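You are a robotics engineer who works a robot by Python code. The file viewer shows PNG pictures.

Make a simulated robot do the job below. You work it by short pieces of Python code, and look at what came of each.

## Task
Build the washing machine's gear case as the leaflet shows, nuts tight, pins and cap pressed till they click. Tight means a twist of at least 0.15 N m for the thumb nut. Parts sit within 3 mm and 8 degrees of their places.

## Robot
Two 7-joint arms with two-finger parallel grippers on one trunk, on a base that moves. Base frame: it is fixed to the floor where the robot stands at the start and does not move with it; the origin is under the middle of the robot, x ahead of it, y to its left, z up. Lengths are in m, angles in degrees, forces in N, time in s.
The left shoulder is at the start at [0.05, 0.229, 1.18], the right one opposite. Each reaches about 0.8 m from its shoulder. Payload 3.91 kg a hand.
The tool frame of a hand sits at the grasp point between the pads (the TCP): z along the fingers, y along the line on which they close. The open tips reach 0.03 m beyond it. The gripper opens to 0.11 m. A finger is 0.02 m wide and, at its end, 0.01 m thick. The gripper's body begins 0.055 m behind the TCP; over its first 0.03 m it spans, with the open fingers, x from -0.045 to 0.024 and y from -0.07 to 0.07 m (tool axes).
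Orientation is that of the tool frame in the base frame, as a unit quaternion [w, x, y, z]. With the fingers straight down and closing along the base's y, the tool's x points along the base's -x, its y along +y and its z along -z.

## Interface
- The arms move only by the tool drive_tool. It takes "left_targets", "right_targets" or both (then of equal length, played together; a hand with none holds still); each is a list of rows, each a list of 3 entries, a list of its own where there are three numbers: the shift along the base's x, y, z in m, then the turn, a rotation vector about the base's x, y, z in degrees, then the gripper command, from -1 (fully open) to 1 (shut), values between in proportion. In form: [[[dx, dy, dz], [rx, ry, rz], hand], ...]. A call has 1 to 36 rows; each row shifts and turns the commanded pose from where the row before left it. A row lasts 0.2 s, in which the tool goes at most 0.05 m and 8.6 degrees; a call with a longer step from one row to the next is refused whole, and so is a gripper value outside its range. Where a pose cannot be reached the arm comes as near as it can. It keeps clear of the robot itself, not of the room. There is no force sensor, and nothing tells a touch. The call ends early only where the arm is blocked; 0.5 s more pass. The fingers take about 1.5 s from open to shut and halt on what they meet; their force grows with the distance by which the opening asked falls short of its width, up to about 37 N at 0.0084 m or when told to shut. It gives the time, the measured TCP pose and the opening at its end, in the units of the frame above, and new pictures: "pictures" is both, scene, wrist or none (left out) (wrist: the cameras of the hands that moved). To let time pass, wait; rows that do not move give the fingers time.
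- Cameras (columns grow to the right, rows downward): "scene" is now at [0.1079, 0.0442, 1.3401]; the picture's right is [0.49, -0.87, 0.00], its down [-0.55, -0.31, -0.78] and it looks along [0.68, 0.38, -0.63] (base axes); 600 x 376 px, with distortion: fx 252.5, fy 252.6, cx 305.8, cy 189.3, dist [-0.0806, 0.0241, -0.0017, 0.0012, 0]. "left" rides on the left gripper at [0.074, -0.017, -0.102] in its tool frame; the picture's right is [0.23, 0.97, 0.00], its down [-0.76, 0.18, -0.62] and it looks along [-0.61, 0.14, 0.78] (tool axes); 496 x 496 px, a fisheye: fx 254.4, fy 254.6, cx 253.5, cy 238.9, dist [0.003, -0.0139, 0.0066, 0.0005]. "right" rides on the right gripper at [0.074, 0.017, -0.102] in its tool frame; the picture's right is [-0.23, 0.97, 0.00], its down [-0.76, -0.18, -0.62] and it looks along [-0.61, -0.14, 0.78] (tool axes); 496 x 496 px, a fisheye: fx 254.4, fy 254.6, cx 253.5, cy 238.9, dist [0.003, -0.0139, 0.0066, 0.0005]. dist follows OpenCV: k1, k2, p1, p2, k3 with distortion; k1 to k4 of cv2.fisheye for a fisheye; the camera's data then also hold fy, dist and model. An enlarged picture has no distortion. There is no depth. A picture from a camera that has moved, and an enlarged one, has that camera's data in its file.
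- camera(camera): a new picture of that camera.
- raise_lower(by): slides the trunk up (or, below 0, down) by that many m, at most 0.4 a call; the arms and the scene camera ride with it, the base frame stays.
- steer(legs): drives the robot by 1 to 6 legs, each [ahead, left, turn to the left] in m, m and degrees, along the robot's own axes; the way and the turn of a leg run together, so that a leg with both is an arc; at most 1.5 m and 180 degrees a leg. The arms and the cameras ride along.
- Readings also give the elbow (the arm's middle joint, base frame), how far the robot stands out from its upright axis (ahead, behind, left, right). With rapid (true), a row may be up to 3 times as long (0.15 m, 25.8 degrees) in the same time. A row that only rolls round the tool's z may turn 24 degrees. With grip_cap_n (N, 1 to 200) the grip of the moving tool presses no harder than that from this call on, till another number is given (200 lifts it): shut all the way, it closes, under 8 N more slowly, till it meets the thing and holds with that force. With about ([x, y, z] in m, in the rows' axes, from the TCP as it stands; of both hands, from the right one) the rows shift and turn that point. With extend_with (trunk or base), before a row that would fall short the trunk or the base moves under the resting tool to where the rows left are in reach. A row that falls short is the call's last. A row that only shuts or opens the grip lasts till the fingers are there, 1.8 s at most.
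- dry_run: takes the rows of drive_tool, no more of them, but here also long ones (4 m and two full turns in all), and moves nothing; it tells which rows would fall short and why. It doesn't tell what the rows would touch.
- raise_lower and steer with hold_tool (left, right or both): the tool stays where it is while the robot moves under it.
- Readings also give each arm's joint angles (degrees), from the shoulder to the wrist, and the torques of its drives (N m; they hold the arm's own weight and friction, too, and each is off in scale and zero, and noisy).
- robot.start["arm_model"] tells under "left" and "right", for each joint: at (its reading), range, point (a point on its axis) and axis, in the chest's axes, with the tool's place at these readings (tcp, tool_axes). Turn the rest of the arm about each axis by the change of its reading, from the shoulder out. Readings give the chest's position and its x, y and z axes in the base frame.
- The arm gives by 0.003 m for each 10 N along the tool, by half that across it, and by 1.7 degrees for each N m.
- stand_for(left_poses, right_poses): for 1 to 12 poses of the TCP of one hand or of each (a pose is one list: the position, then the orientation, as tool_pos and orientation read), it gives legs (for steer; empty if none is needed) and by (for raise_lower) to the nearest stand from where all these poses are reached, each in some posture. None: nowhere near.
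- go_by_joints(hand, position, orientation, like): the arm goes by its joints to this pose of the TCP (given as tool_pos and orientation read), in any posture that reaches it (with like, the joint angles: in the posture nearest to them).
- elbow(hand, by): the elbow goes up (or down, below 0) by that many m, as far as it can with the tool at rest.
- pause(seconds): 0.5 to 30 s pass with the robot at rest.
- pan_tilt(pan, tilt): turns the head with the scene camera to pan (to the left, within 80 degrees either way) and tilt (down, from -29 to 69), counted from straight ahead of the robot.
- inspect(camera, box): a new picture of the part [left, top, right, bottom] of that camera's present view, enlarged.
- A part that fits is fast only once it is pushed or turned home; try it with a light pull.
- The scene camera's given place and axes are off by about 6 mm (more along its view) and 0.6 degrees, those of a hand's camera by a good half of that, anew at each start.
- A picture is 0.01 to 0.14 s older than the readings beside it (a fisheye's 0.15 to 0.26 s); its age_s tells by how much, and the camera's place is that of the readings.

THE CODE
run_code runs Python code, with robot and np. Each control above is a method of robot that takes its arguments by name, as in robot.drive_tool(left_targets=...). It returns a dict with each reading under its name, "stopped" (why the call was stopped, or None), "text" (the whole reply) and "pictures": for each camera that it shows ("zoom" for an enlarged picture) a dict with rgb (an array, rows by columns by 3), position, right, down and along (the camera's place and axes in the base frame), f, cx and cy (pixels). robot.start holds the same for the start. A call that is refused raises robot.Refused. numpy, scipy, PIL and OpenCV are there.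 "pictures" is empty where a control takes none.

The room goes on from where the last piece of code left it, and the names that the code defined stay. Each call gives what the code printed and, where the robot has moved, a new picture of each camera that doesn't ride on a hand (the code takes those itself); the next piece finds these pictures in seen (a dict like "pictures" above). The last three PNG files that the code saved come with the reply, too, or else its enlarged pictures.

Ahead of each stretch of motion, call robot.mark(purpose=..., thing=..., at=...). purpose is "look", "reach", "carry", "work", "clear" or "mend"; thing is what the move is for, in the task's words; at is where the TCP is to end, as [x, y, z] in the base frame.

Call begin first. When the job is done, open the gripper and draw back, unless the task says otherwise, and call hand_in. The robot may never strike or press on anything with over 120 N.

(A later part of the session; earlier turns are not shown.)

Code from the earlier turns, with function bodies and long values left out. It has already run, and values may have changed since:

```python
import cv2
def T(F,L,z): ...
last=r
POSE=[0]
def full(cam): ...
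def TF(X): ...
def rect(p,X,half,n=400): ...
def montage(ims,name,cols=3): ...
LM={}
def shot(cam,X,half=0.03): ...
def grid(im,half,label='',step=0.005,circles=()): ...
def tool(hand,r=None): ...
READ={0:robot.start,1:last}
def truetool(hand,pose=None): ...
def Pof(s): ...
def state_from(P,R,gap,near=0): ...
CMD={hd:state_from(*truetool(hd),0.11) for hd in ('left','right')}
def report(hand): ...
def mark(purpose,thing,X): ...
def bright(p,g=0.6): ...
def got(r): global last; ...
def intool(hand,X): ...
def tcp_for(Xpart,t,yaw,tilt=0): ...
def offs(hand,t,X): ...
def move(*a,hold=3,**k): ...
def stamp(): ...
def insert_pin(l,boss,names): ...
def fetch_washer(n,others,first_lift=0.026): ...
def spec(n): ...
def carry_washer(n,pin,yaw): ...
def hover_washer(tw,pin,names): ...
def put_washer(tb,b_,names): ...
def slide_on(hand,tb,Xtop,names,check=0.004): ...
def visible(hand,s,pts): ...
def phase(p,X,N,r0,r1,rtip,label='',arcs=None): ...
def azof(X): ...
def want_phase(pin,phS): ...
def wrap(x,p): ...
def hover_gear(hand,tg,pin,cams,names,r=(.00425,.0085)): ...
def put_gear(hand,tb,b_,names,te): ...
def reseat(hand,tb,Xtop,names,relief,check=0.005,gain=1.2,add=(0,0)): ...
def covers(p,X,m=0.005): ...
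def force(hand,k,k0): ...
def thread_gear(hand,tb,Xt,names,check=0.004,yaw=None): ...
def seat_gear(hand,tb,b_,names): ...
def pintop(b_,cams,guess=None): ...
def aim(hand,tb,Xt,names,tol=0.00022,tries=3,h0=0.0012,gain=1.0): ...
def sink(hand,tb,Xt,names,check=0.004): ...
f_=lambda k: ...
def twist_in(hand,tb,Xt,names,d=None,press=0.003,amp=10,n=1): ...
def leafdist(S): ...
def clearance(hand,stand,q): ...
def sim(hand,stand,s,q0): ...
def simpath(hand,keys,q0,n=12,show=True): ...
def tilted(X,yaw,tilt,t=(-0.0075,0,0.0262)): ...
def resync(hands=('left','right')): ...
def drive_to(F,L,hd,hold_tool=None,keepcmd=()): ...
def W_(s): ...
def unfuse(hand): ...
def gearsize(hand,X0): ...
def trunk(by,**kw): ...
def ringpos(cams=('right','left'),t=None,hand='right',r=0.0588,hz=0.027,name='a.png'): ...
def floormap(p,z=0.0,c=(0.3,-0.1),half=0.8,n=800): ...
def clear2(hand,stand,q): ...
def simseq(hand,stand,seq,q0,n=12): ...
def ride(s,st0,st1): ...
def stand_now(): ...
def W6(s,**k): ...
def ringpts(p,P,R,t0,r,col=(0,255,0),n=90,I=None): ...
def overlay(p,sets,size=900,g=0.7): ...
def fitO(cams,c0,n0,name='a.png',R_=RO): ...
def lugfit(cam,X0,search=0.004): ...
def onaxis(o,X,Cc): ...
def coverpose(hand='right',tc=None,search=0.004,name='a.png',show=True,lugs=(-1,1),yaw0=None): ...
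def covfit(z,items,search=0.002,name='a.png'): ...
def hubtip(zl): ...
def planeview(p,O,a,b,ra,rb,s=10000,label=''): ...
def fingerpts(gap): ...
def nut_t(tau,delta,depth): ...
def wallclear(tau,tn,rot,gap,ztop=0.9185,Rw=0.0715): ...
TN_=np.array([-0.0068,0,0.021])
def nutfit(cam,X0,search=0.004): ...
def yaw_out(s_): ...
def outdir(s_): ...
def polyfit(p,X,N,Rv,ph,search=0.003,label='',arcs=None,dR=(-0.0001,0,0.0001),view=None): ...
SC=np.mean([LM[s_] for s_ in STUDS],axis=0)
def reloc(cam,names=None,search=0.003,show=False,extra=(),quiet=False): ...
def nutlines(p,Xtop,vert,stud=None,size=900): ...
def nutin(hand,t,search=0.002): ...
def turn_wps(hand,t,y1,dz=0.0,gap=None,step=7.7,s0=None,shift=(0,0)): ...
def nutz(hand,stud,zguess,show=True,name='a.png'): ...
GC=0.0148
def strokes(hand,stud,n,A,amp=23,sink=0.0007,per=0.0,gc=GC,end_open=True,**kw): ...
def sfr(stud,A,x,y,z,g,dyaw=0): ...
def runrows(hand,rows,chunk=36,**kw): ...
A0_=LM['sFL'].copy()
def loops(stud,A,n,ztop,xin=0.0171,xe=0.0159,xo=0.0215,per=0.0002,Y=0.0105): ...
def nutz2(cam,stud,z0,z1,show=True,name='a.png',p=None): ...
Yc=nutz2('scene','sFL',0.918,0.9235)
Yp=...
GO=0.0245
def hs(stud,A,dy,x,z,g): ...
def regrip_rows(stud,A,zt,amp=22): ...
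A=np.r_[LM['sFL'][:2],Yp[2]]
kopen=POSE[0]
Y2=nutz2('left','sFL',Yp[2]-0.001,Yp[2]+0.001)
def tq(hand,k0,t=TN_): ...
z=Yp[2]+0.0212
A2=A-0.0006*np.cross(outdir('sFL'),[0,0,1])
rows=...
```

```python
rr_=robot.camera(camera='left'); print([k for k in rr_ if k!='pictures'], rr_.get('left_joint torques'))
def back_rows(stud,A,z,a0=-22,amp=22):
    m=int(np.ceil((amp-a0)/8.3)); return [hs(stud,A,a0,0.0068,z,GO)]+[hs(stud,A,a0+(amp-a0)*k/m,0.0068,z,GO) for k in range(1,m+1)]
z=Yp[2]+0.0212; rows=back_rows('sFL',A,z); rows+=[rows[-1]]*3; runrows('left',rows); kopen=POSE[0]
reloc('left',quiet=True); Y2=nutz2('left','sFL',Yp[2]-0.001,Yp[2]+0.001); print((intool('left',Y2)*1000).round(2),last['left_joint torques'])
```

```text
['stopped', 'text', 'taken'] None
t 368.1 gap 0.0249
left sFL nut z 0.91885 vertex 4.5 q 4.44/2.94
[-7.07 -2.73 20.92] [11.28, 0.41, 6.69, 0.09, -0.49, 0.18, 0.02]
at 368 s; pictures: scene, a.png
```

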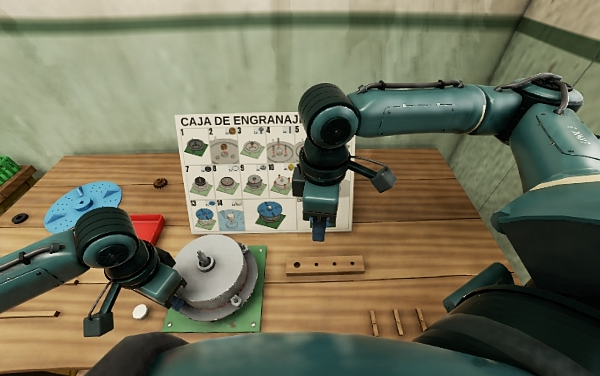

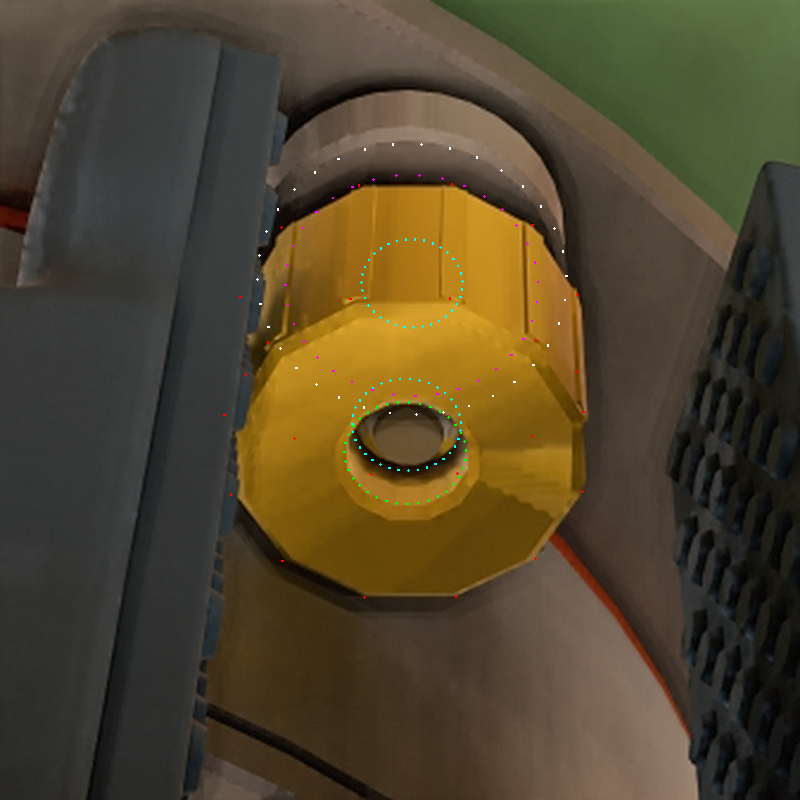

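```python
report('left'); offs('left',TN_,Y2); print(last['robot x, y, heading'],last['chest position'])
for k in sorted(READ)[-32:]:
    r=READ[k]; print(k,r['time_s'],r['robot x, y, heading'],r['chest position'],TF(r['left_tool_pos']).round(4),np.round(r['left_joint angles'][:3],1))
```

```text
left cmd [  0.6092   0.2425   0.9402 -24.1124   0.       0.       0.0245] | meas-cmd mm [ 1.1  3.  -0.4] deg [ 0.1 -0.5  0.3] gap 0.0249 q [68, 34, -88, 113, 70, -88, 30]
target - part (F,L,z) mm [-0.87 -2.6   0.07] | true-cmd [ 1.01  2.43 -0.41] tilt [-0.53  0.27]
[0.2948, 0.1074, 47.0] [0.2943, 0.112, 1.2465]
135 283.4 [0.2948, 0.1074, 47.0] [0.2952, 0.1116, 1.2455] [0.5394 0.2986 1.0188] [ 60.5  66.5 -73.2]
136 284.7 [0.2948, 0.1074, 47.0] [0.2948, 0.1116, 1.2455] [0.5393 0.2988 1.0188] [ 60.5  66.5 -73.2]
137 286.9 [0.2948, 0.1074, 47.0] [0.2933, 0.1138, 1.2476] [0.5394 0.2986 1.0189] [ 60.4  66.5 -73.3]
138 291.6 [0.2948, 0.1074, 47.0] [0.2932, 0.113, 1.245] [0.5462 0.3423 0.9129] [ 65.5  55.9 -90.9]
139 293.1 [0.2948, 0.1074, 47.0] [0.2933, 0.113, 1.245] [0.547  0.3396 0.8785] [ 62.7  54.  -93.2]
140 293.8 [0.2948, 0.1074, 47.0] [0.2933, 0.113, 1.245] [0.5473 0.3421 0.8801] [ 62.8  54.4 -93.1]
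141 294.8 [0.2948, 0.1074, 47.0] [0.2933, 0.113, 1.245] [0.5474 0.3415 0.8794] [ 62.7  54.4 -93.1]
142 297.3 [0.2948, 0.1074, 47.0] [0.2957, 0.1123, 1.2449] [0.6096 0.2472 0.9605] [ 71.8  35.4 -88. ]
143 298.6 [0.2948, 0.1074, 47.0] [0.2958, 0.1123, 1.2449] [0.6096 0.2466 0.9574] [ 71.4  35.2 -88.2]
144 299.5 [0.2948, 0.1074, 47.0] [0.2956, 0.1123, 1.2449] [0.6114 0.2442 0.9577] [ 71.5  34.8 -88.2]
145 301.0 [0.2948, 0.1074, 47.0] [0.2957, 0.1125, 1.2448] [0.6119 0.2453 0.9539] [ 71.2  34.7 -88.5]
146 302.5 [0.2948, 0.1074, 47.0] [0.2958, 0.1123, 1.2449] [0.61   0.2455 0.9519] [ 70.9  34.9 -88.6]
147 303.8 [0.2948, 0.1074, 47.0] [0.2957, 0.1126, 1.2449] [0.6095 0.245  0.9475] [ 70.5  34.8 -88.9]
148 305.1 [0.2948, 0.1074, 47.0] [0.2954, 0.1124, 1.2449] [0.6105 0.2456 0.9446] [ 70.2  34.8 -89. ]
149 306.4 [0.2947, 0.1074, 47.0] [0.2952, 0.1122, 1.2449] [0.6125 0.2482 0.9454] [ 71.9  34.8 -90.7]
150 307.1 [0.2948, 0.1073, 47.0] [0.2957, 0.1129, 1.248] [0.6127 0.2456 0.9454] [ 72.4  34.6 -91.7]
151 309.0 [0.2948, 0.1074, 47.0] [0.2958, 0.1129, 1.2481] [0.61   0.2422 0.945 ] [ 67.4  34.3 -86.4]
152 316.7 [0.2948, 0.1074, 47.0] [0.2957, 0.1129, 1.2476] [0.61   0.2432 0.9447] [ 68.1  34.5 -87. ]
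153 324.7 [0.2948, 0.1074, 47.0] [0.2941, 0.1128, 1.2452] [0.609  0.2429 0.9452] [ 68.5  34.6 -87. ]
154 330.6 [0.2948, 0.1074, 47.0] [0.2941, 0.1128, 1.2451] [0.5936 0.2485 0.9404] [ 69.3  37.5 -89.6]
155 331.7 [0.2948, 0.1074, 47.0] [0.2948, 0.1119, 1.247] [0.6005 0.2512 0.9405] [ 70.3  36.7 -90.5]
156 337.6 [0.2948, 0.1074, 47.0] [0.2953, 0.1119, 1.247] [0.5963 0.249  0.9403] [ 69.1  37.1 -89.6]
157 343.9 [0.2948, 0.1074, 47.0] [0.2953, 0.1119, 1.2469] [0.5951 0.2478 0.9393] [ 69.7  37.  -90.3]
158 350.2 [0.2948, 0.1074, 47.0] [0.2936, 0.1117, 1.2493] [0.594  0.2497 0.9411] [ 69.2  37.4 -89.9]
159 356.5 [0.2948, 0.1074, 47.0] [0.2939, 0.1115, 1.2468] [0.5955 0.2482 0.9375] [ 68.9  37.2 -89.9]
160 360.0 [0.2948, 0.1074, 47.0] [0.2948, 0.1119, 1.2436] [0.5961 0.2504 0.9386] [ 69.9  37.3 -90.5]
161 361.9 [0.2948, 0.1074, 47.0] [0.2946, 0.112, 1.2436] [0.6109 0.2443 0.9376] [ 68.   34.5 -87.5]
162 362.8 [0.2948, 0.1074, 47.0] [0.2946, 0.1117, 1.2435] [0.6091 0.2437 0.9382] [ 68.   34.4 -87.5]
163 363.9 [0.2948, 0.1074, 47.0] [0.2947, 0.1118, 1.2463] [0.61   0.2442 0.9377] [ 69.9  34.5 -89.8]
164 364.8 [0.2948, 0.1074, 47.0] [0.2948, 0.1121, 1.2463] [0.6122 0.2434 0.9388] [ 70.9  34.6 -90.8]
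165 365.7 [0.2947, 0.1074, 47.0] [0.2946, 0.112, 1.2463] [0.6138 0.2461 0.9384] [ 71.8  34.7 -91.8]
166 368.1 [0.2948, 0.1074, 47.0] [0.2943, 0.112, 1.2465] [0.6103 0.2455 0.9398] [ 68.3  34.5 -87.8]
at 368 s; pictures: none, as the robot has not moved
```

```python
A=A+T(-0.0007,-0.0021,0); GC=0.0115; z=Y2[2]+0.0205
rows=[hs('sFL',A,22,0.0064,z,GO),hs('sFL',A,22,0.0064,z,GC)]; rows+=[rows[-1]]; runrows('left',rows); print(tq('left',kopen))
for a0,a1 in ((22,7.4),(7.4,-7.4),(-7.4,-22)):
    rows=[hs('sFL',A,(a0+a1)/2,0.0064,z,GC),hs('sFL',A,a1,0.0064,z,GC)]; rows+=[rows[-1]]*3; runrows('left',rows)
    t7=tq('left',kopen); print(t7,state_from(*tool('left'),0)[3]-CMD['left'][3])
    reloc('left',quiet=True); Y3=nutz2('left','sFL',Y2[2]-0.001,Y2[2]+0.0005); print((intool('left',Y3)*1000).round(2))
    if abs(t7[0])>0.3: break
```

```text
t 369.0 gap 0.0185
(np.float64(0.030000000000000002), np.float64(0.04124099584000232), array([-0.3019,  1.6531, -0.8855]))
t 370.1 gap 0.0185
(np.float64(-0.09000000000000001), np.float64(-0.09632434627904113), array([-0.5627, -0.9301, -0.9242])) 0.331142894282074
left sFL nut z 0.91880 vertex 21.0 q 4.26/3.09
[-6.54  0.01 20.36]
t 371.2 gap 0.0176
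(np.float64(0.039999999999999994), np.float64(0.05474348665783766), array([-0.3234,  2.1682, -1.1877])) 0.23693378882136784
left sFL nut z 0.91880 vertex 24.0 q 4.38/3.35
[-4.65 -0.02 20.35]
t 372.3 gap 0.0177
(np.float64(-0.32), np.float64(-0.29478955966390463), array([-0.5373,  3.7074, -1.8525])) 0.617538250102811
left sFL nut z 0.91880 vertex 15.0 q 4.68/3.38
[-4.83 -0.11 20.37]
at 372 s; pictures: scene, a.png
```

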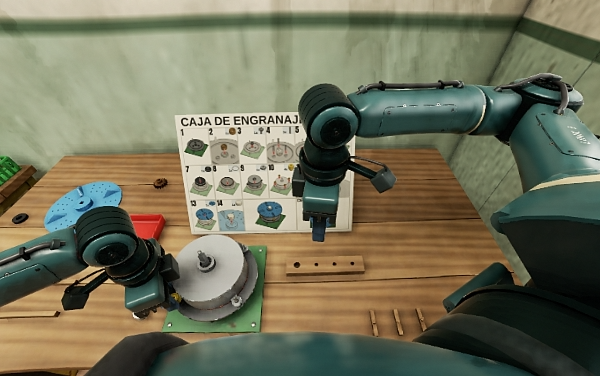

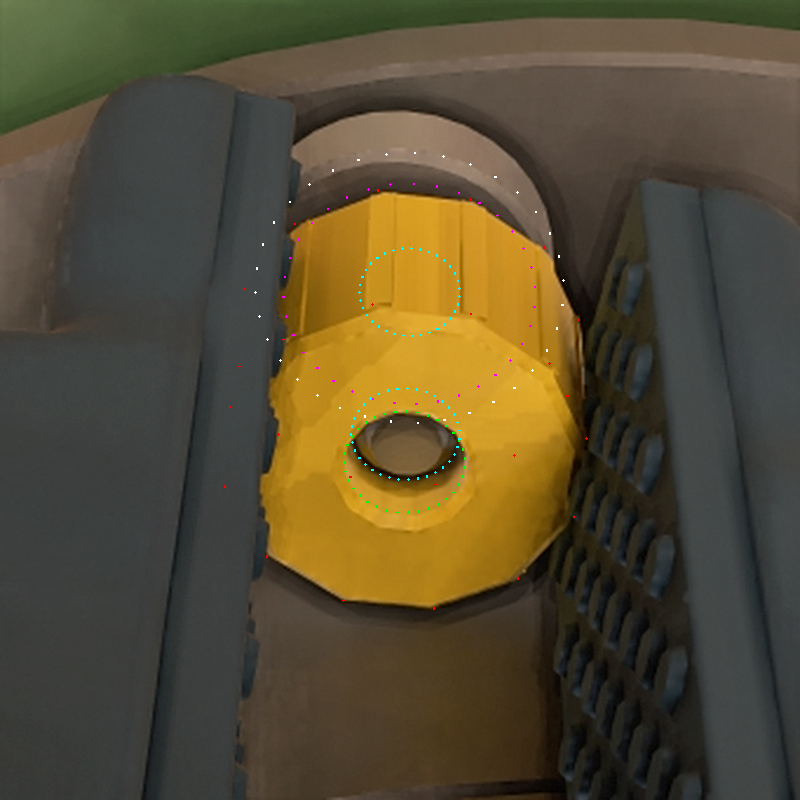

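```python
P,R=truetool('left'); fp=P+fingerpts(0.0177)@R.T; rr=np.hypot(*(fp-SC)[:,:2].T); m=fp[:,2]<0.9375; j=np.where(m)[0][rr[m].argmin()]; print('min r',rr[j],fingerpts(0.0177)[j]*1000,fp[j,2])
for zz in (0.029,0.020,0.011,0.005):
    for s in (-1,1):
        X=P+R@np.array([-0.0095,s*(0.0088+0.0105),zz]); print(zz,s,round(np.hypot(*(X-SC)[:2]),4),round(X[2],4))
reloc('scene',quiet=True)
montage([cv2.resize(bright(shot('left',Y3,0.04),0.7)['rgb'],(900,900)),cv2.resize(bright(shot('scene',Y3,0.035),0.7)['rgb'],(900,900))],'a.png',2)
```

```text
min r 0.07173224427989246 [-9.8  23.85  2.  ] 0.9371076140850321
0.029 -1 0.0868 0.9102
0.029 1 0.0724 0.9101
0.02 -1 0.0869 0.9192
0.02 1 0.0725 0.9191
0.011 -1 0.0869 0.9282
0.011 1 0.0725 0.9281
0.005 -1 0.0869 0.9342
0.005 1 0.0725 0.9341
at 372 s; pictures: a.png
```

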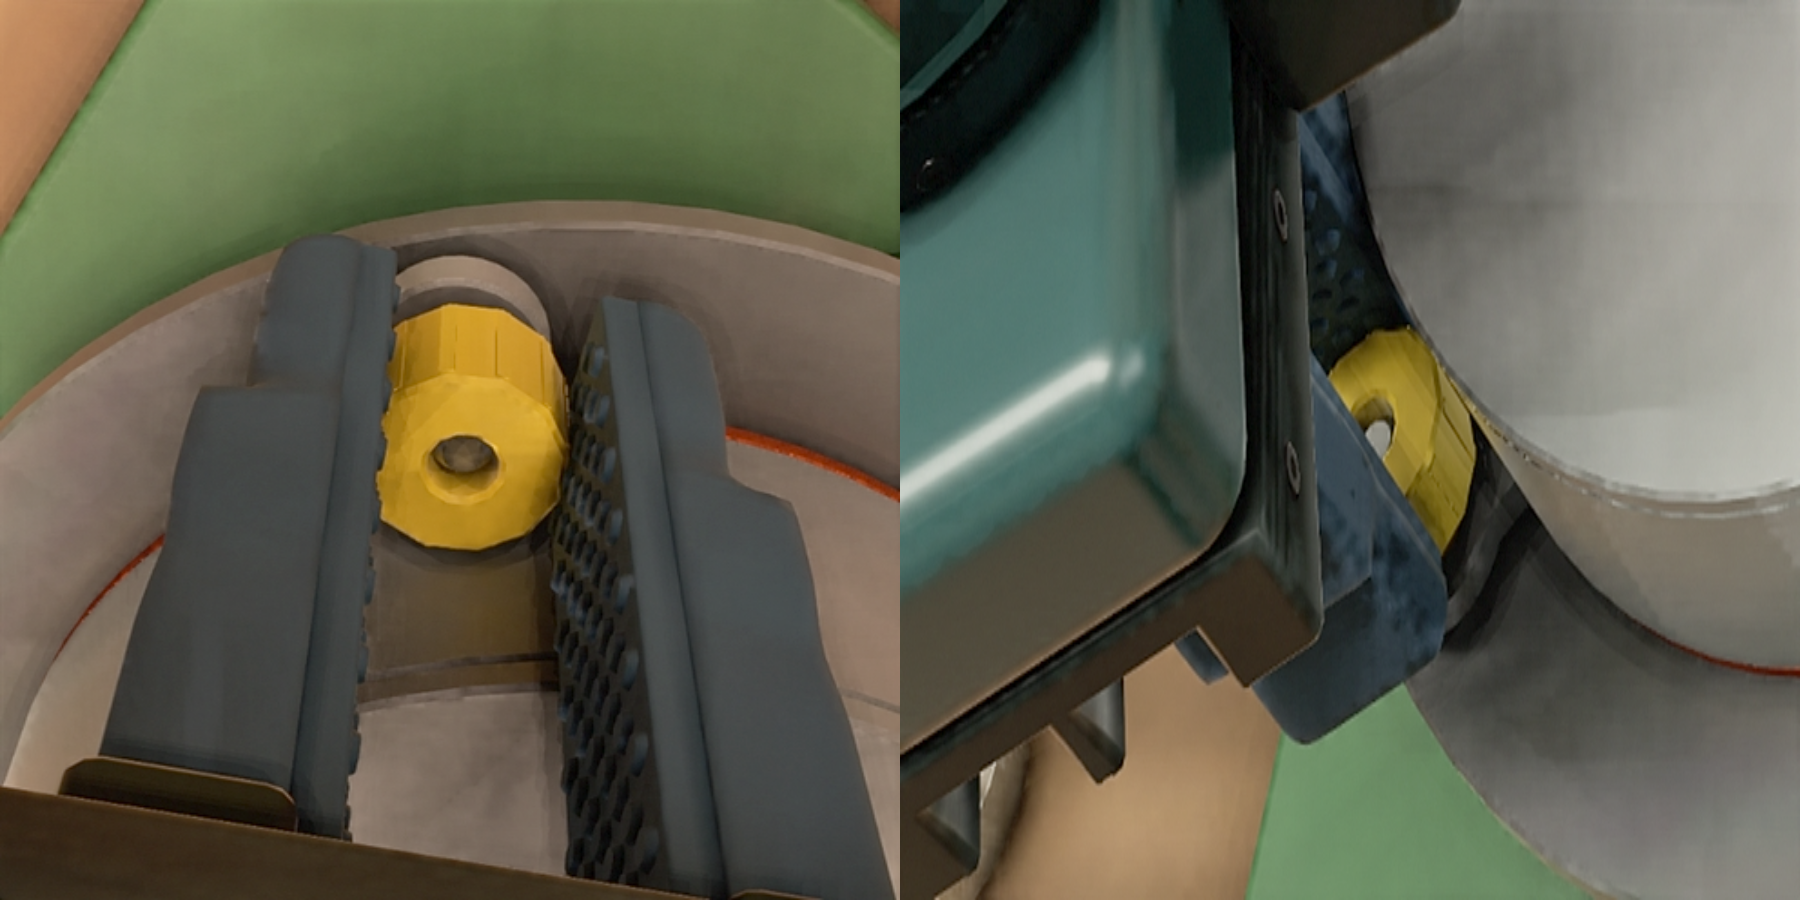

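```python
m=[hs('sFL',A,-21,0.0072,z,GO)]+[hs('sFL',A,a,0.0068,z,GO) for a in np.linspace(-14,17,5)]; m+=[m[-1]]*3; runrows('left',m); kopen=POSE[0]
reloc('left',quiet=True); Y2=nutz2('left','sFL',Y3[2]-0.001,Y3[2]+0.001); d=offs('left',np.array([-0.006,0,0.0205]),Y2)
A=A+T(d[0],d[1],0)*0.7
rows=[hs('sFL',A,17,0.0068,z,GO),hs('sFL',A,17,0.0068,z,0.010)]; rows+=[rows[-1]]; runrows('left',rows); print(tq('left',kopen))
for a1 in (12,7,2):
    rows=[hs('sFL',A,a1,0.0068,z,0.010)]*4; runrows('left',rows)
    t7=tq('left',kopen); print(t7,state_from(*tool('left'),0)[3]-CMD['left'][3])
    reloc('left',quiet=True); Y3=nutz2('left','sFL',Y2[2]-0.001,Y2[2]+0.0005); print((intool('left',Y3)*1000).round(2))
    if abs(t7[0])>0.35: break
```

```text
t 374.2 gap 0.0243
left sFL nut z 0.91885 vertex 13.5 q 4.54/3.05
target - part (F,L,z) mm [-0.02 -0.49  0.08] | true-cmd [ 1.44  2.08 -0.06] tilt [-0.23  0.23]
t 375.1 gap 0.0175
(np.float64(0.010000000000000002), np.float64(0.015048948853714966), array([-0.2509,  0.7425, -0.5783]))
t 376.0 gap 0.0175
(np.float64(-0.010000000000000002), np.float64(-0.005447826831912772), array([-3.277 ,  0.6694, -0.3071])) 0.3524315342220632
left sFL nut z 0.91865 vertex 13.5 q 3.64/2.83
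[-6.34 -0.13 20.5 ]
t 377.0 gap 0.0175
(np.float64(-0.010000000000000002), np.float64(0.003970428266870841), array([-3.6341,  2.0545, -0.2729])) 0.16408906599269812
left sFL nut z 0.91860 vertex 9.0 q 3.70/2.84
[-6.37 -0.06 20.63]
t 377.9 gap 0.0175
(np.float64(0.03), np.float64(0.045385992616116234), array([-2.5385,  2.2626, -3.5018])) -0.07252662780732066
left sFL nut z 0.91860 vertex 3.0 q 3.73/2.88
[-6.36 -0.03 20.59]
at 378 s; pictures: scene, a.png
```

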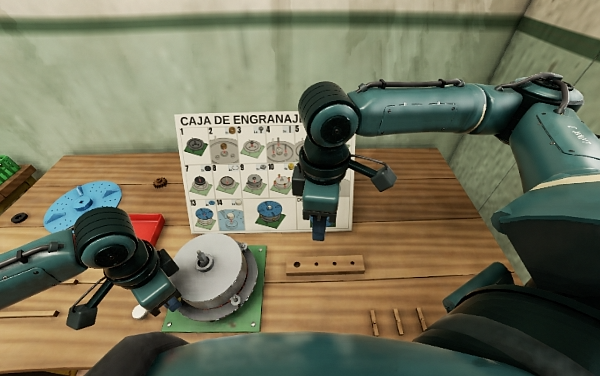

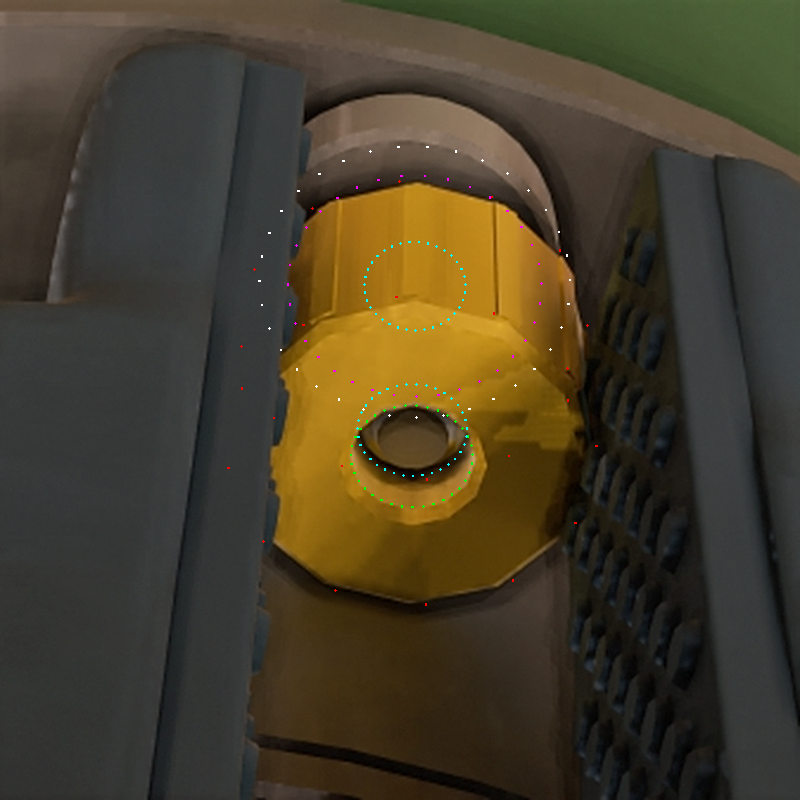

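```python
GC=0.010
def lin(a0,a1,step=7.8): m=int(np.ceil(abs(a1-a0)/step-1e-6)); return [a0+(a1-a0)*k/m for k in range(1,m+1)]
def twist(hand,stud,A,z,a0,a1,back_from=None):
    rows=[]
    if back_from is not None:
        rows+=[hs(stud,A,back_from,0.0068,z,GO)]+[hs(stud,A,a,0.0068,z,GO) for a in lin(back_from,a0)]; rows+=[rows[-1],hs(stud,A,a0,0.0068,z,GC)]
    rows+=[hs(stud,A,a,0.0068,z,GC) for a in lin(a0,a1)]; rows+=[rows[-1]]*3; runrows(hand,rows)
    t7=tq(hand,kopen); reloc(hand,quiet=True); Y=nutz2(hand,stud,z-0.0225,z-0.019); t=intool(hand,Y)
    print('torque %.2f %.2f'%t7[:2],t7[2].round(1),'lag %.2f'%((state_from(*truetool(hand),0)[3]-CMD[hand][3]+180)%360-180),(t*1000).round(2)); return t7[0],Y,t
t7,Y3,t=twist('left','sFL',A,z,2,-13)
for i in range(4):
    if abs(t7)>0.25: break
    t7,Y3,t=twist('left','sFL',A,z,17,-13,back_from=-13)
```

```text
t 379.0 gap 0.0175
left sFL nut z 0.91865 vertex 12.0 q 3.99/2.20
torque -0.08 -0.07 [-2.1  1.9 -0.1] lag 0.15 [-6.33 -0.02 20.6 ]
t 382.8 gap 0.0176
left sFL nut z 0.91850 vertex 7.5 q 4.09/2.18
torque -0.03 -0.00 [-1.6  4.4  0. ] lag 0.35 [-5.78 -0.03 20.84]
t 386.6 gap 0.0176
left sFL nut z 0.91855 vertex 6.0 q 3.95/2.10
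torque -0.01 0.00 [-2.1  1.9 -3.2] lag 0.20 [-6.12 -0.03 20.4 ]
t 390.2 gap 0.0174
left sFL nut z 0.91865 vertex 3.0 q 4.27/2.21
torque 0.12 0.14 [-1.6  2.9 -0.3] lag -0.01 [-5.72 -0.02 19.94]
t 393.8 gap 0.0179
left sFL nut z 0.91855 vertex 28.5 q 4.33/2.19
torque -0.01 0.01 [-1.4  3.3 -2.8] lag -0.11 [-5.71 -0.01 20.33]
at 394 s; pictures: scene, a.png
```

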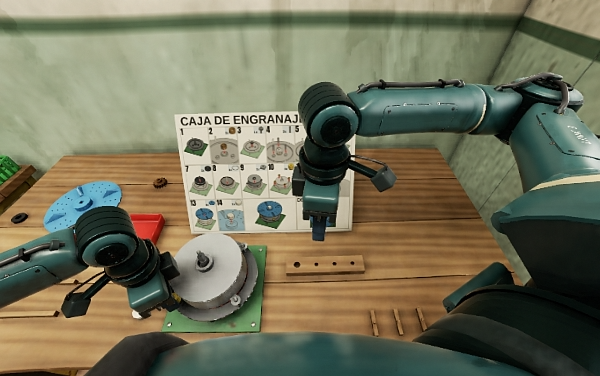

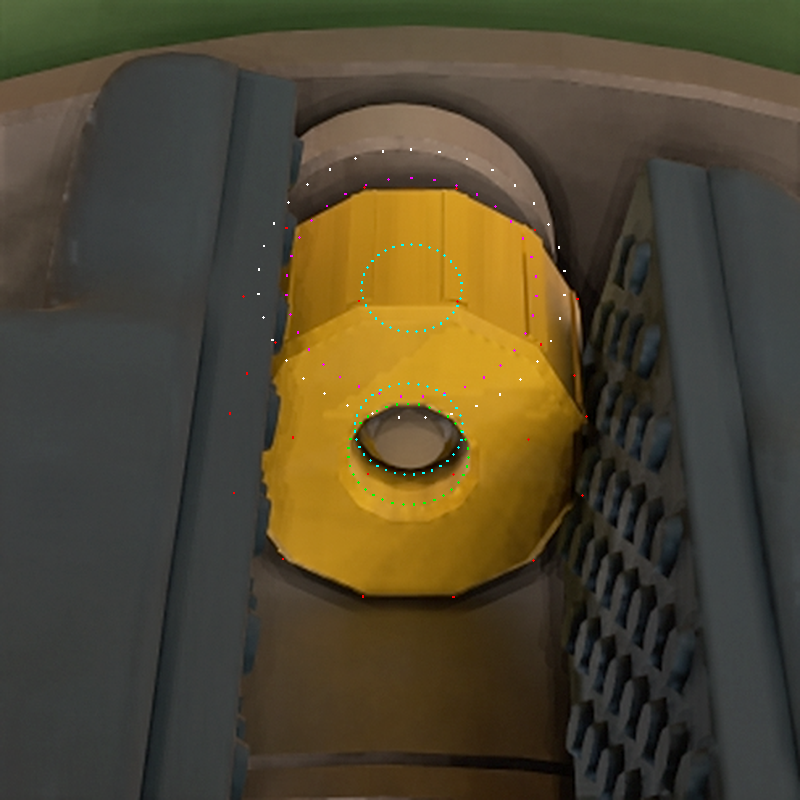

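```python
rows=[hs('sFL',A,-13,0.0068,z,GO)]+[hs('sFL',A,a,0.0068,z,GO) for a in lin(-13,0)]; rows+=[rows[-1]]*3; runrows('left',rows); kopen=POSE[0]
reloc('left',quiet=True); Y2=nutz2('left','sFL',0.9175,0.920,name='a.png'); print((intool('left',Y2)*1000).round(2)); pa=shot('left',Y2,0.016)
rows=[hs('sFL',A,0,0.0068,z,GC)]*2+[hs('sFL',A,a,0.0068,z,GC) for a in lin(0,-12)]; runrows('left',rows); print(tq('left',kopen))
r=robot.pause(seconds=0.5); got(r); print(tq('left',kopen))
reloc('left',quiet=True); Y3=nutz2('left','sFL',0.9175,0.920,name='b.png'); print((intool('left',Y3)*1000).round(2)); pb=shot('left',Y2,0.016)
montage([grid(rect(bright(p_,0.9),Y2,0.013,700),0.013,step=0.001) for p_ in (pa,pb)],'c.png',2)
```

```text
t 395.4 gap 0.0249
left sFL nut z 0.91875 vertex 28.5 q 4.53/2.90
[-6.06 -0.68 21.06]
t 396.9 gap 0.018
(np.float64(-0.04000000000000001), np.float64(-0.022729518685651953), array([-0.8203,  2.5398, -0.4241]))
(np.float64(0.0), np.float64(0.01672233781443723), array([-1.0889,  2.4592, -0.3008]))
left sFL nut z 0.91875 vertex 28.5 q 4.32/2.54
[-5.73 -0.04 20.97]
at 397 s; pictures: scene, a.png, b.png, c.png
```

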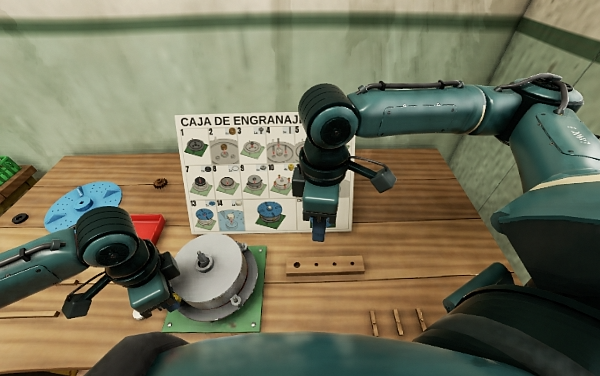

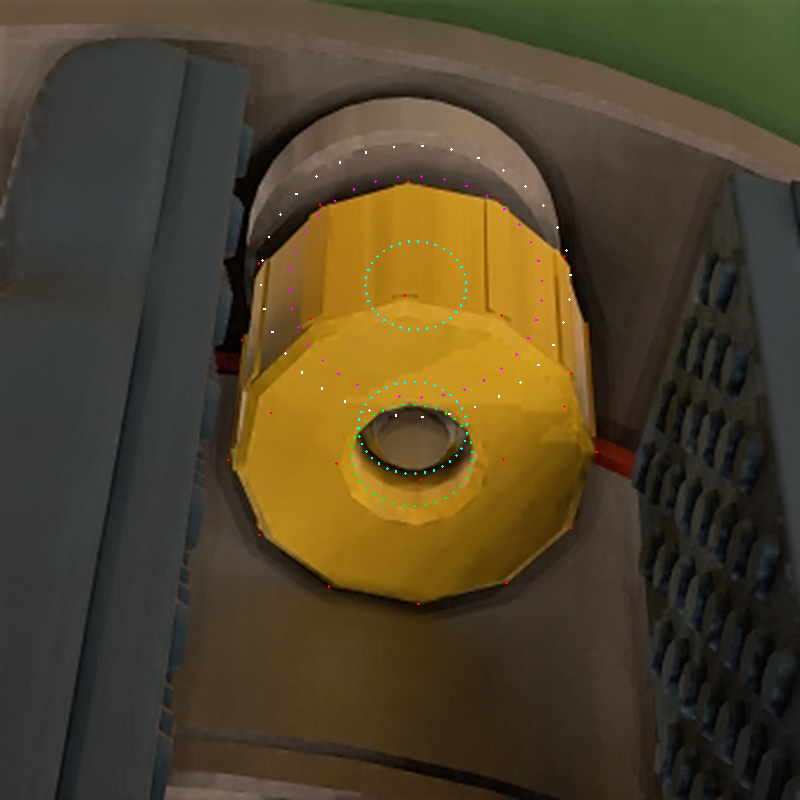

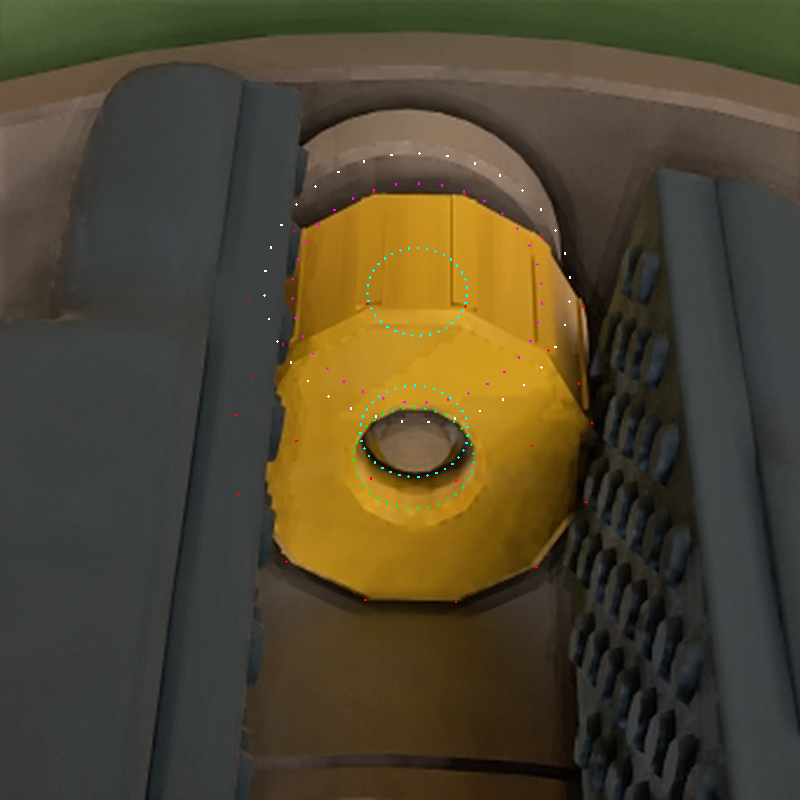

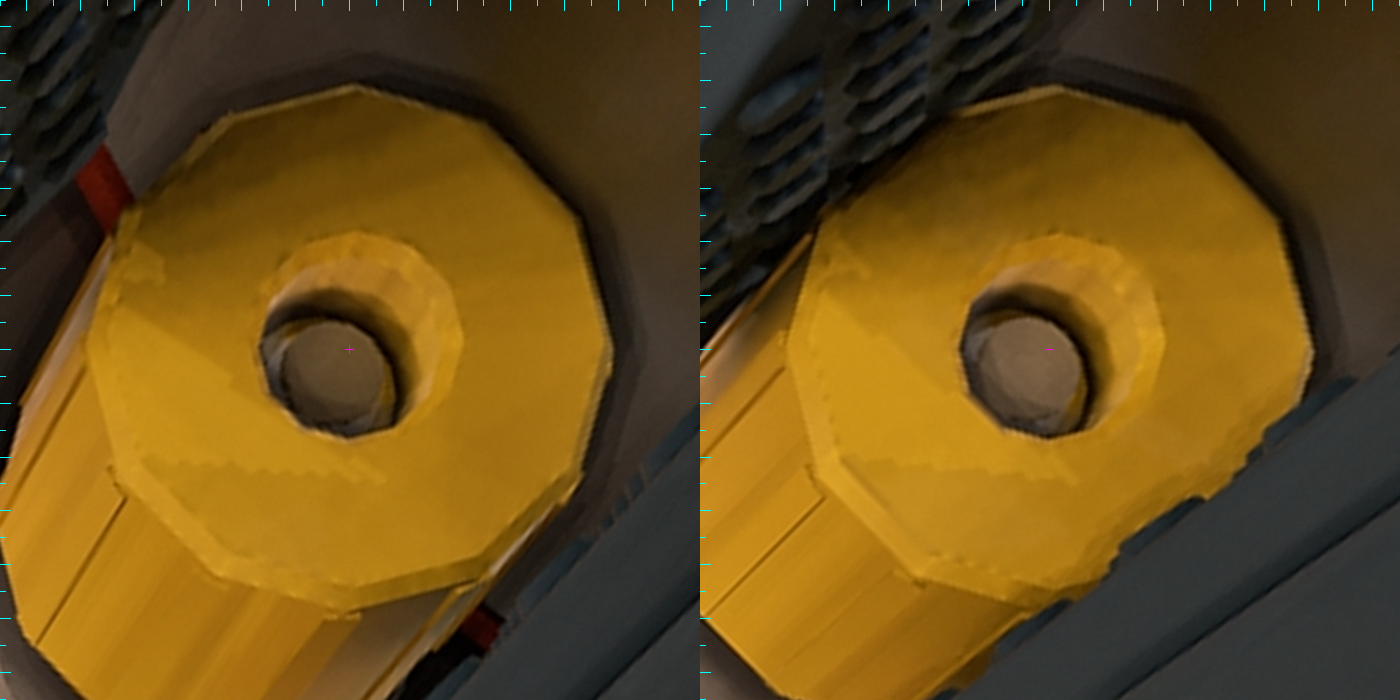

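```python
ZSEAT=Y3[2]
mark('clear','thumb nut',Pof(CMD['left'])+[0,0,0.06])
rows=[hs('sFL',A,-12,0.0068,z,0.027),hs('sFL',A,-10,0.010,z+0.006,0.027),hs('sFL',A,-6,0.018,z+0.025,0.03),hs('sFL',A,-2,0.028,z+0.05,0.034),hs('sFL',A,0,0.034,z+0.065,0.036)]; rows+=[rows[-1]]*2; runrows('left',rows)
st0=stand_now()
for st in ((0.31,-0.1,50,1.247),(0.31,-0.13,55,1.247),(0.31,-0.13,55,1.19)):
    print(st); s0=ride(CMD['right'][:6],st0,st); print(np.round(s0,3),np.round(ride(CMD['left'][:6],st0,st),3))
    simseq('right',st,[s0,[0.72,-0.08,1.05,85,0,0],[0.83,-0.265,1.03,55,0,0],[0.99,-0.28,0.97,30,0,0],[1.06,-0.215,0.93,25,0,0],[1.062,-0.179,0.91,25,0,0],[1.062,-0.179,0.878,25,0,0]],last['right_joint angles'])
```

```text
t 399.6 gap 0.0362
(0.31, -0.1, 50, 1.247)
[  0.674   0.033   1.049 104.7     0.      0.   ] [  0.449   0.262   1.004 -21.412   0.      0.   ]
[ 0.72 -0.08  1.05 85.    0.    0.  ] [ 80.  86. -82. 141.  88. -90.  20.] err 0.0001 elb [ 0.78 -0.37  1.24] {'upper': 0.121, 'fore': 0.086, 'wrist': 0.079, 'hand': 0.085, 'table': 0.264, 'wall': 0.386, 'rwall': 0.16}
[ 0.83  -0.265  1.03  55.     0.     0.   ] [ 78. 121. -89. 125.  90. -79.  -1.] err 0.0000 elb [ 0.64 -0.49  1.28] {'upper': 0.236, 'fore': 0.093, 'wrist': 0.064, 'hand': 0.07, 'table': 0.245, 'wall': 0.265, 'rwall': 0.043}
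[ 0.99 -0.28  0.97 30.    0.    0.  ] [ 77.  98. -95.  82.  94. -72.   4.] err 0.0000 elb [ 0.74 -0.42  1.25] {'upper': 0.252, 'fore': 0.1, 'wrist': 0.076, 'hand': 0.05, 'table': 0.185, 'wall': 0.111, 'rwall': 0.047}
[ 1.06  -0.215  0.93  25.     0.     0.   ] [ 75.  76. -97.  56. 100. -70.   3.] err 0.0000 elb [ 0.8  -0.33  1.22] {'upper': 0.191, 'fore': 0.061, 'wrist': 0.06, 'hand': 0.062, 'table': 0.145, 'wall': 0.044, 'rwall': 0.118}
[ 1.062 -0.179  0.91  25.     0.     0.   ] [ 73.  71. -97.  53. 100. -68.   5.] err 0.0001 elb [ 0.81 -0.3   1.21] {'upper': 0.17, 'fore': 0.029, 'wrist': 0.048, 'hand': 0.041, 'table': 0.125, 'wall': 0.042, 'rwall': 0.206}
[ 1.062 -0.179  0.878 25.     0.     0.   ] [ 69.  67. -98.  48. 103. -64.   3.] err 0.0001 elb [ 0.81 -0.29  1.19] {'upper': 0.159, 'fore': 0.023, 'wrist': 0.048, 'hand': 0.042, 'table': 0.093, 'wall': 0.042, 'rwall': 0.232}
(0.31, -0.13, 55, 1.247)
[  0.661   0.035   1.049 109.7     0.      0.   ] [  0.417   0.243   1.004 -16.412   0.      0.   ]
[ 0.72 -0.08  1.05 85.    0.    0.  ] [ 80.  88. -82. 141.  88. -89.  24.] err 0.0001 elb [ 0.8  -0.37  1.24] {'upper': 0.106, 'fore': 0.084, 'wrist': 0.079, 'hand': 0.085, 'table': 0.264, 'wall': 0.386, 'rwall': 0.165}
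[ 0.83  -0.265  1.03  55.     0.     0.   ] [ 78. 125. -89. 127.  90. -78.   2.] err 0.0000 elb [ 0.65 -0.5   1.28] {'upper': 0.231, 'fore': 0.093, 'wrist': 0.064, 'hand': 0.07, 'table': 0.245, 'wall': 0.265, 'rwall': 0.034}
[ 0.99 -0.28  0.97 30.    0.    0.  ] [ 78. 103. -97.  85.  94. -71.   7.] err 0.0000 elb [ 0.75 -0.44  1.25] {'upper': 0.255, 'fore': 0.1, 'wrist': 0.076, 'hand': 0.05, 'table': 0.185, 'wall': 0.111, 'rwall': 0.038}
[ 1.06  -0.215  0.93  25.     0.     0.   ] [  76.   82. -100.   60.  101.  -68.    6.] err 0.0000 elb [ 0.81 -0.34  1.23] {'upper': 0.199, 'fore': 0.063, 'wrist': 0.06, 'hand': 0.062, 'table': 0.145, 'wall': 0.044, 'rwall': 0.107}
[ 1.062 -0.179  0.91  25.     0.     0.   ] [  74.   76. -101.   56.  102.  -66.    8.] err 0.0001 elb [ 0.82 -0.31  1.22] {'upper': 0.178, 'fore': 0.033, 'wrist': 0.048, 'hand': 0.041, 'table': 0.125, 'wall': 0.042, 'rwall': 0.193}
[ 1.062 -0.179  0.878 25.     0.     0.   ] [  70.   72. -101.   52.  105.  -62.    6.] err 0.0001 elb [ 0.82 -0.3   1.2 ] {'upper': 0.167, 'fore': 0.027, 'wrist': 0.048, 'hand': 0.042, 'table': 0.093, 'wall': 0.042, 'rwall': 0.221}
(0.31, -0.13, 55, 1.19)
[  0.661   0.035   0.992 109.7     0.      0.   ] [  0.417   0.243   0.947 -16.412   0.      0.   ]
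[ 0.72 -0.08  1.05 85.    0.    0.  ] [ 88.  87. -75. 140. 100. -98.  25.] err 0.0002 elb [ 0.8  -0.37  1.19] {'upper': 0.096, 'fore': 0.069, 'wrist': 0.079, 'hand': 0.085, 'table': 0.213, 'wall': 0.386, 'rwall': 0.169}
[ 0.83  -0.265  1.03  55.     0.     0.   ] [ 87. 125. -82. 127.  95. -93.   2.] err 0.0000 elb [ 0.65 -0.51  1.2 ] {'upper': 0.222, 'fore': 0.093, 'wrist': 0.064, 'hand': 0.07, 'table': 0.245, 'wall': 0.265, 'rwall': 0.03}
[ 0.99 -0.28  0.97 30.    0.    0.  ] [ 84. 105. -91.  87.  92. -83.   7.] err 0.0000 elb [ 0.74 -0.44  1.2 ] {'upper': 0.253, 'fore': 0.1, 'wrist': 0.076, 'hand': 0.05, 'table': 0.185, 'wall': 0.111, 'rwall': 0.033}
[ 1.06  -0.215  0.93  25.     0.     0.   ] [ 82.  85. -95.  64.  95. -78.   8.] err 0.0002 elb [ 0.8  -0.36  1.18] {'upper': 0.203, 'fore': 0.063, 'wrist': 0.06, 'hand': 0.062, 'table': 0.145, 'wall': 0.044, 'rwall': 0.096}
[ 1.062 -0.179  0.91  25.     0.     0.   ] [ 80.  80. -96.  62.  96. -75.  11.] err 0.0000 elb [ 0.82 -0.33  1.18] {'upper': 0.184, 'fore': 0.033, 'wrist': 0.048, 'hand': 0.041, 'table': 0.125, 'wall': 0.042, 'rwall': 0.177}
[ 1.062 -0.179  0.878 25.     0.     0.   ] [ 76.  78. -98.  59.  99. -70.  10.] err 0.0000 elb [ 0.82 -0.32  1.17] {'upper': 0.178, 'fore': 0.032, 'wrist': 0.048, 'hand': 0.042, 'table': 0.093, 'wall': 0.042, 'rwall': 0.202}
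at 400 s; pictures: scene
```

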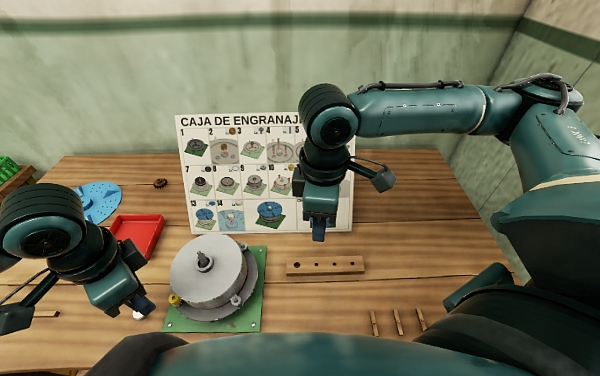

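```python
mark('reach','thumb nut',T(1.062,-0.179,0.878))
r=drive_to(0.31,-0.10,52)
r=robot.pan_tilt(pan=-42,tilt=48); got(r); stamp()
st=stand_now(); print(st)
seq=[CMD['right'][:6],[0.73,-0.08,1.05,85,0,0],[0.85,-0.26,1.035,55,0,0],[0.99,-0.275,0.97,30,0,0],[1.058,-0.215,0.93,25,0,0],[1.062,-0.179,0.912,25,0,0],[1.062,-0.179,0.878,25,0,0]]
q=simseq('right',st,seq,last['right_joint angles'])
print('stud'); simseq('right',st,[seq[-1],seq[4],seq[3],seq[2],[0.76,-0.05,1.02,110,0,0],[0.75,0.10,0.965,134,0,0],[0.734,0.117,0.94,156,0,0],[0.734,0.117,0.94,112,0,0]],q)
r=move(right=[W6(s_) for s_ in seq[1:]],dry=True)
```

```text
leg [-0.06  -0.069 26.7  ]
[] None stand [ 0.3127 -0.0932  0.    ] 51.8 t 401.5
left cmd [  0.4363   0.2685   1.0057 -19.294    0.       0.       0.036 ] | meas-cmd mm [0. 0. 0.] deg [0.  0.  0.5] gap 0.0362 q [76, 40, -85, 121, 78, -92, 9]
right cmd [  0.6685   0.0471   1.0504 106.7079   0.       0.       0.046 ] | meas-cmd mm [0. 0. 0.] deg [ 0.  -0.  -0.3] gap 0.0459 q [82, 57, -83, 132, 87, -93, 20]
elbows [0.1626 0.3901 1.1873] [ 0.8311 -0.2057  1.223 ]
(np.float64(0.31267273093948056), np.float64(-0.0935385659866945), 51.8, 1.2466)
[ 0.73 -0.08  1.05 85.    0.    0.  ] [ 80.  91. -82. 142.  89. -89.  18.] err 0.0000 elb [ 0.78 -0.38  1.25] {'upper': 0.104, 'fore': 0.082, 'wrist': 0.073, 'hand': 0.082, 'table': 0.265, 'wall': 0.376, 'rwall': 0.158}
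[ 0.85  -0.26   1.035 55.     0.     0.   ] [ 79. 122. -88. 121.  91. -80.  -4.] err 0.0000 elb [ 0.65 -0.48  1.28] {'upper': 0.231, 'fore': 0.088, 'wrist': 0.058, 'hand': 0.063, 'table': 0.25, 'wall': 0.245, 'rwall': 0.057}
[ 0.99  -0.275  0.97  30.     0.     0.   ] [ 78. 101. -97.  84.  95. -72.   4.] err 0.0000 elb [ 0.74 -0.42  1.25] {'upper': 0.243, 'fore': 0.095, 'wrist': 0.071, 'hand': 0.045, 'table': 0.185, 'wall': 0.111, 'rwall': 0.061}
[ 1.058 -0.215  0.93  25.     0.     0.   ] [ 76.  81. -99.  60. 101. -69.   4.] err 0.0002 elb [ 0.8  -0.33  1.23] {'upper': 0.188, 'fore': 0.06, 'wrist': 0.058, 'hand': 0.06, 'table': 0.145, 'wall': 0.046, 'rwall': 0.124}
[ 1.062 -0.179  0.912 25.     0.     0.   ] [  74.   75. -100.   56.  101.  -67.    6.] err 0.0001 elb [ 0.81 -0.3   1.22] {'upper': 0.168, 'fore': 0.03, 'wrist': 0.047, 'hand': 0.041, 'table': 0.127, 'wall': 0.042, 'rwall': 0.206}
[ 1.062 -0.179  0.878 25.     0.     0.   ] [  69.   72. -101.   51.  105.  -63.    3.] err 0.0001 elb [ 0.82 -0.29  1.2 ] {'upper': 0.156, 'fore': 0.023, 'wrist': 0.048, 'hand': 0.041, 'table': 0.093, 'wall': 0.042, 'rwall': 0.232}
stud
[ 1.058 -0.215  0.93  25.     0.     0.   ] [ 75.  81. -99.  59. 100. -69.   4.] err 0.0001 elb [ 0.8  -0.33  1.23] {'upper': 0.159, 'fore': 0.027, 'wrist': 0.053, 'hand': 0.05, 'table': 0.098, 'wall': 0.042, 'rwall': 0.203}
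[ 0.99  -0.275  0.97  30.     0.     0.   ] [ 78. 101. -97.  84.  94. -72.   4.] err 0.0002 elb [ 0.74 -0.42  1.25] {'upper': 0.195, 'fore': 0.063, 'wrist': 0.059, 'hand': 0.06, 'table': 0.149, 'wall': 0.052, 'rwall': 0.118}
[ 0.85  -0.26   1.035 55.     0.     0.   ] [ 79. 122. -88. 121.  91. -80.  -4.] err 0.0002 elb [ 0.65 -0.48  1.28] {'upper': 0.248, 'fore': 0.095, 'wrist': 0.071, 'hand': 0.045, 'table': 0.191, 'wall': 0.123, 'rwall': 0.057}
[  0.76  -0.05   1.02 110.     0.     0.  ] [ 78.  85. -86. 133.  84. -85. -10.] err 0.0000 elb [ 0.79 -0.35  1.24] {'upper': 0.2, 'fore': 0.072, 'wrist': 0.039, 'hand': 0.045, 'table': 0.235, 'wall': 0.254, 'rwall': 0.061}
[  0.75    0.1     0.965 134.      0.      0.   ] [ 76.  53. -89. 110.  78. -83. -25.] err 0.0000 elb [ 0.83 -0.19  1.2 ] {'upper': 0.076, 'fore': 0.059, 'wrist': 0.057, 'hand': 0.058, 'table': 0.18, 'wall': 0.315, 'rwall': 0.202}
[  0.734   0.117   0.94  156.      0.      0.   ] [ 74.  48. -92. 107.  76. -80. -44.] err 0.0001 elb [ 0.83 -0.16  1.19] {'upper': 0.06, 'fore': 0.056, 'wrist': 0.086, 'hand': 0.056, 'table': 0.155, 'wall': 0.314, 'rwall': 0.35}
[  0.734   0.117   0.94  112.      0.      0.   ] [ 72.  48. -89. 107.  75. -82.  -0.] err 0.0002 elb [ 0.83 -0.17  1.18] {'upper': 0.06, 'fore': 0.055, 'wrist': 0.086, 'hand': 0.057, 'table': 0.155, 'wall': 0.32, 'rwall': 0.37}
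23 rows: every row is in reach
at 403 s; pictures: scene
```

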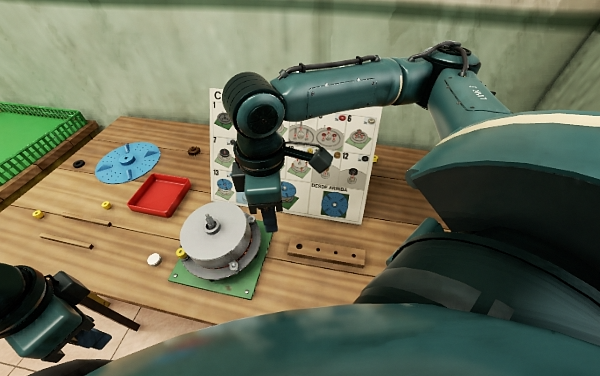

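```python
move(right=[W6(seq[1],gap=0.034),W6(seq[2]),W6(seq[3]),W6([1.06,-0.20,0.925,25,0,0],v=0.025)])
print(clear2('right',stand_now(),last['right_joint angles']))
p,X,rr,vert,amp,im=nutfit('right',T(1.0677,-0.1759,0.8575),0.006); print(TF(X),rr,vert,amp,intool('right',X))
montage([im,full('right')['rgb'][:480,:480]],'a.png',2)
```

```text
right cmd [ 1.06  -0.2    0.925 25.     0.     0.     0.034] | meas-cmd mm [-0.6  0.7 -0.2] deg [-0.  -0.  -0.4] gap 0.0340 q [71, 78, -94, 57, 99, -69, 5]
({'upper': np.float64(0.17978596765896776), 'fore': np.float64(0.04900220864445675), 'wrist': np.float64(0.05580160808700553), 'hand': np.float64(0.05778019264078886), 'table': np.float64(0.14022384059524906), 'wall': np.float64(0.04200657487332293), 'rwall': np.float64(0.2148355029129459)}, array([ 0.8068, -0.3202,  1.2202]), array([ 1.0617, -0.1997,  1.1155]))
[ 1.0687 -0.1762  0.8575] [0.0033 0.0095] 13.077491349187078 8.373059769211012e-05 [-0.0181  0.0177  0.0673]
at 407 s; pictures: scene, a.png
```

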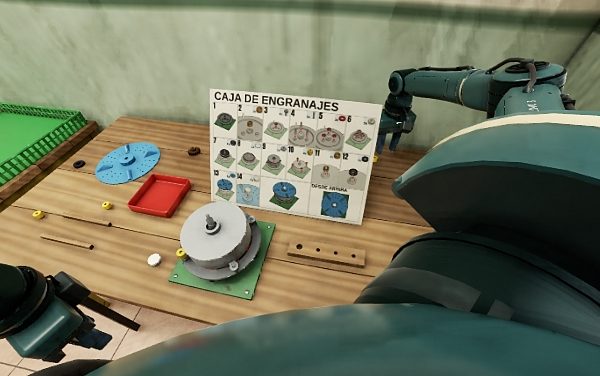

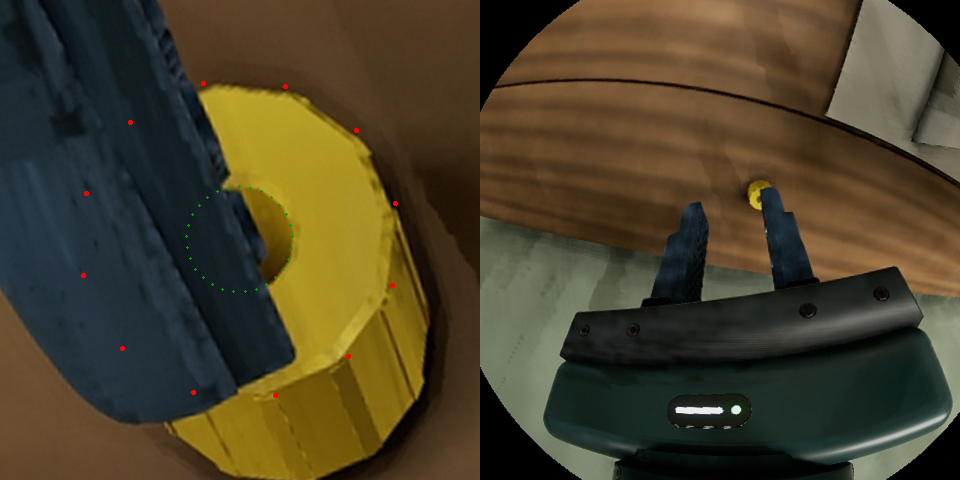

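```python
e=TF(truetool('right')[0])-CMD['right'][:3]; yawD=22
Pn=TF(tcp_for(X,TN_,yawD))-e
move(right=[dict(F=Pn[0],L=Pn[1],z=Pn[2]+0.018,yaw=yawD,gap=0.029,v=0.015),dict(z=Pn[2],v=0.008)],smooth=1)
print(clear2('right',stand_now(),last['right_joint angles'])[0])
p2,X2,rr2,vert,amp,im=nutfit('right',X); print(TF(X2),rr2,vert,intool('right',X2)*1000)
LM['tmp']=X2.copy(); Yt=nutz2('right','tmp',X2[2]-0.0002,X2[2]+0.0002,show=False)
montage([im,cv2.resize(bright(shot('right',X2,0.03),0.8)['rgb'],(480,480))],'a.png',2)
```

```text
right cmd [ 1.0627 -0.179   0.8787 22.      0.      0.      0.029 ] | meas-cmd mm [-0.3 -2.3  0.2] deg [ 0.1  0.1 -0.3] gap 0.0290 q [69, 71, -100, 50, 105, -62, 6]
{'upper': np.float64(0.15559041887894384), 'fore': np.float64(0.02426987963769025), 'wrist': np.float64(0.05569903402687801), 'hand': np.float64(0.04534761501900887), 'table': np.float64(0.09300128924646722), 'wall': np.float64(0.04170684531810198), 'rwall': np.float64(0.2465980179319845)}
[ 1.069  -0.1765  0.8575] [0.0033 0.0096] 7.991436204240796 [-7.2836  0.5553 21.0598]
right tmp nut z 0.85740 vertex 7.5 q 4.89/4.33
at 409 s; pictures: scene, a.png
```

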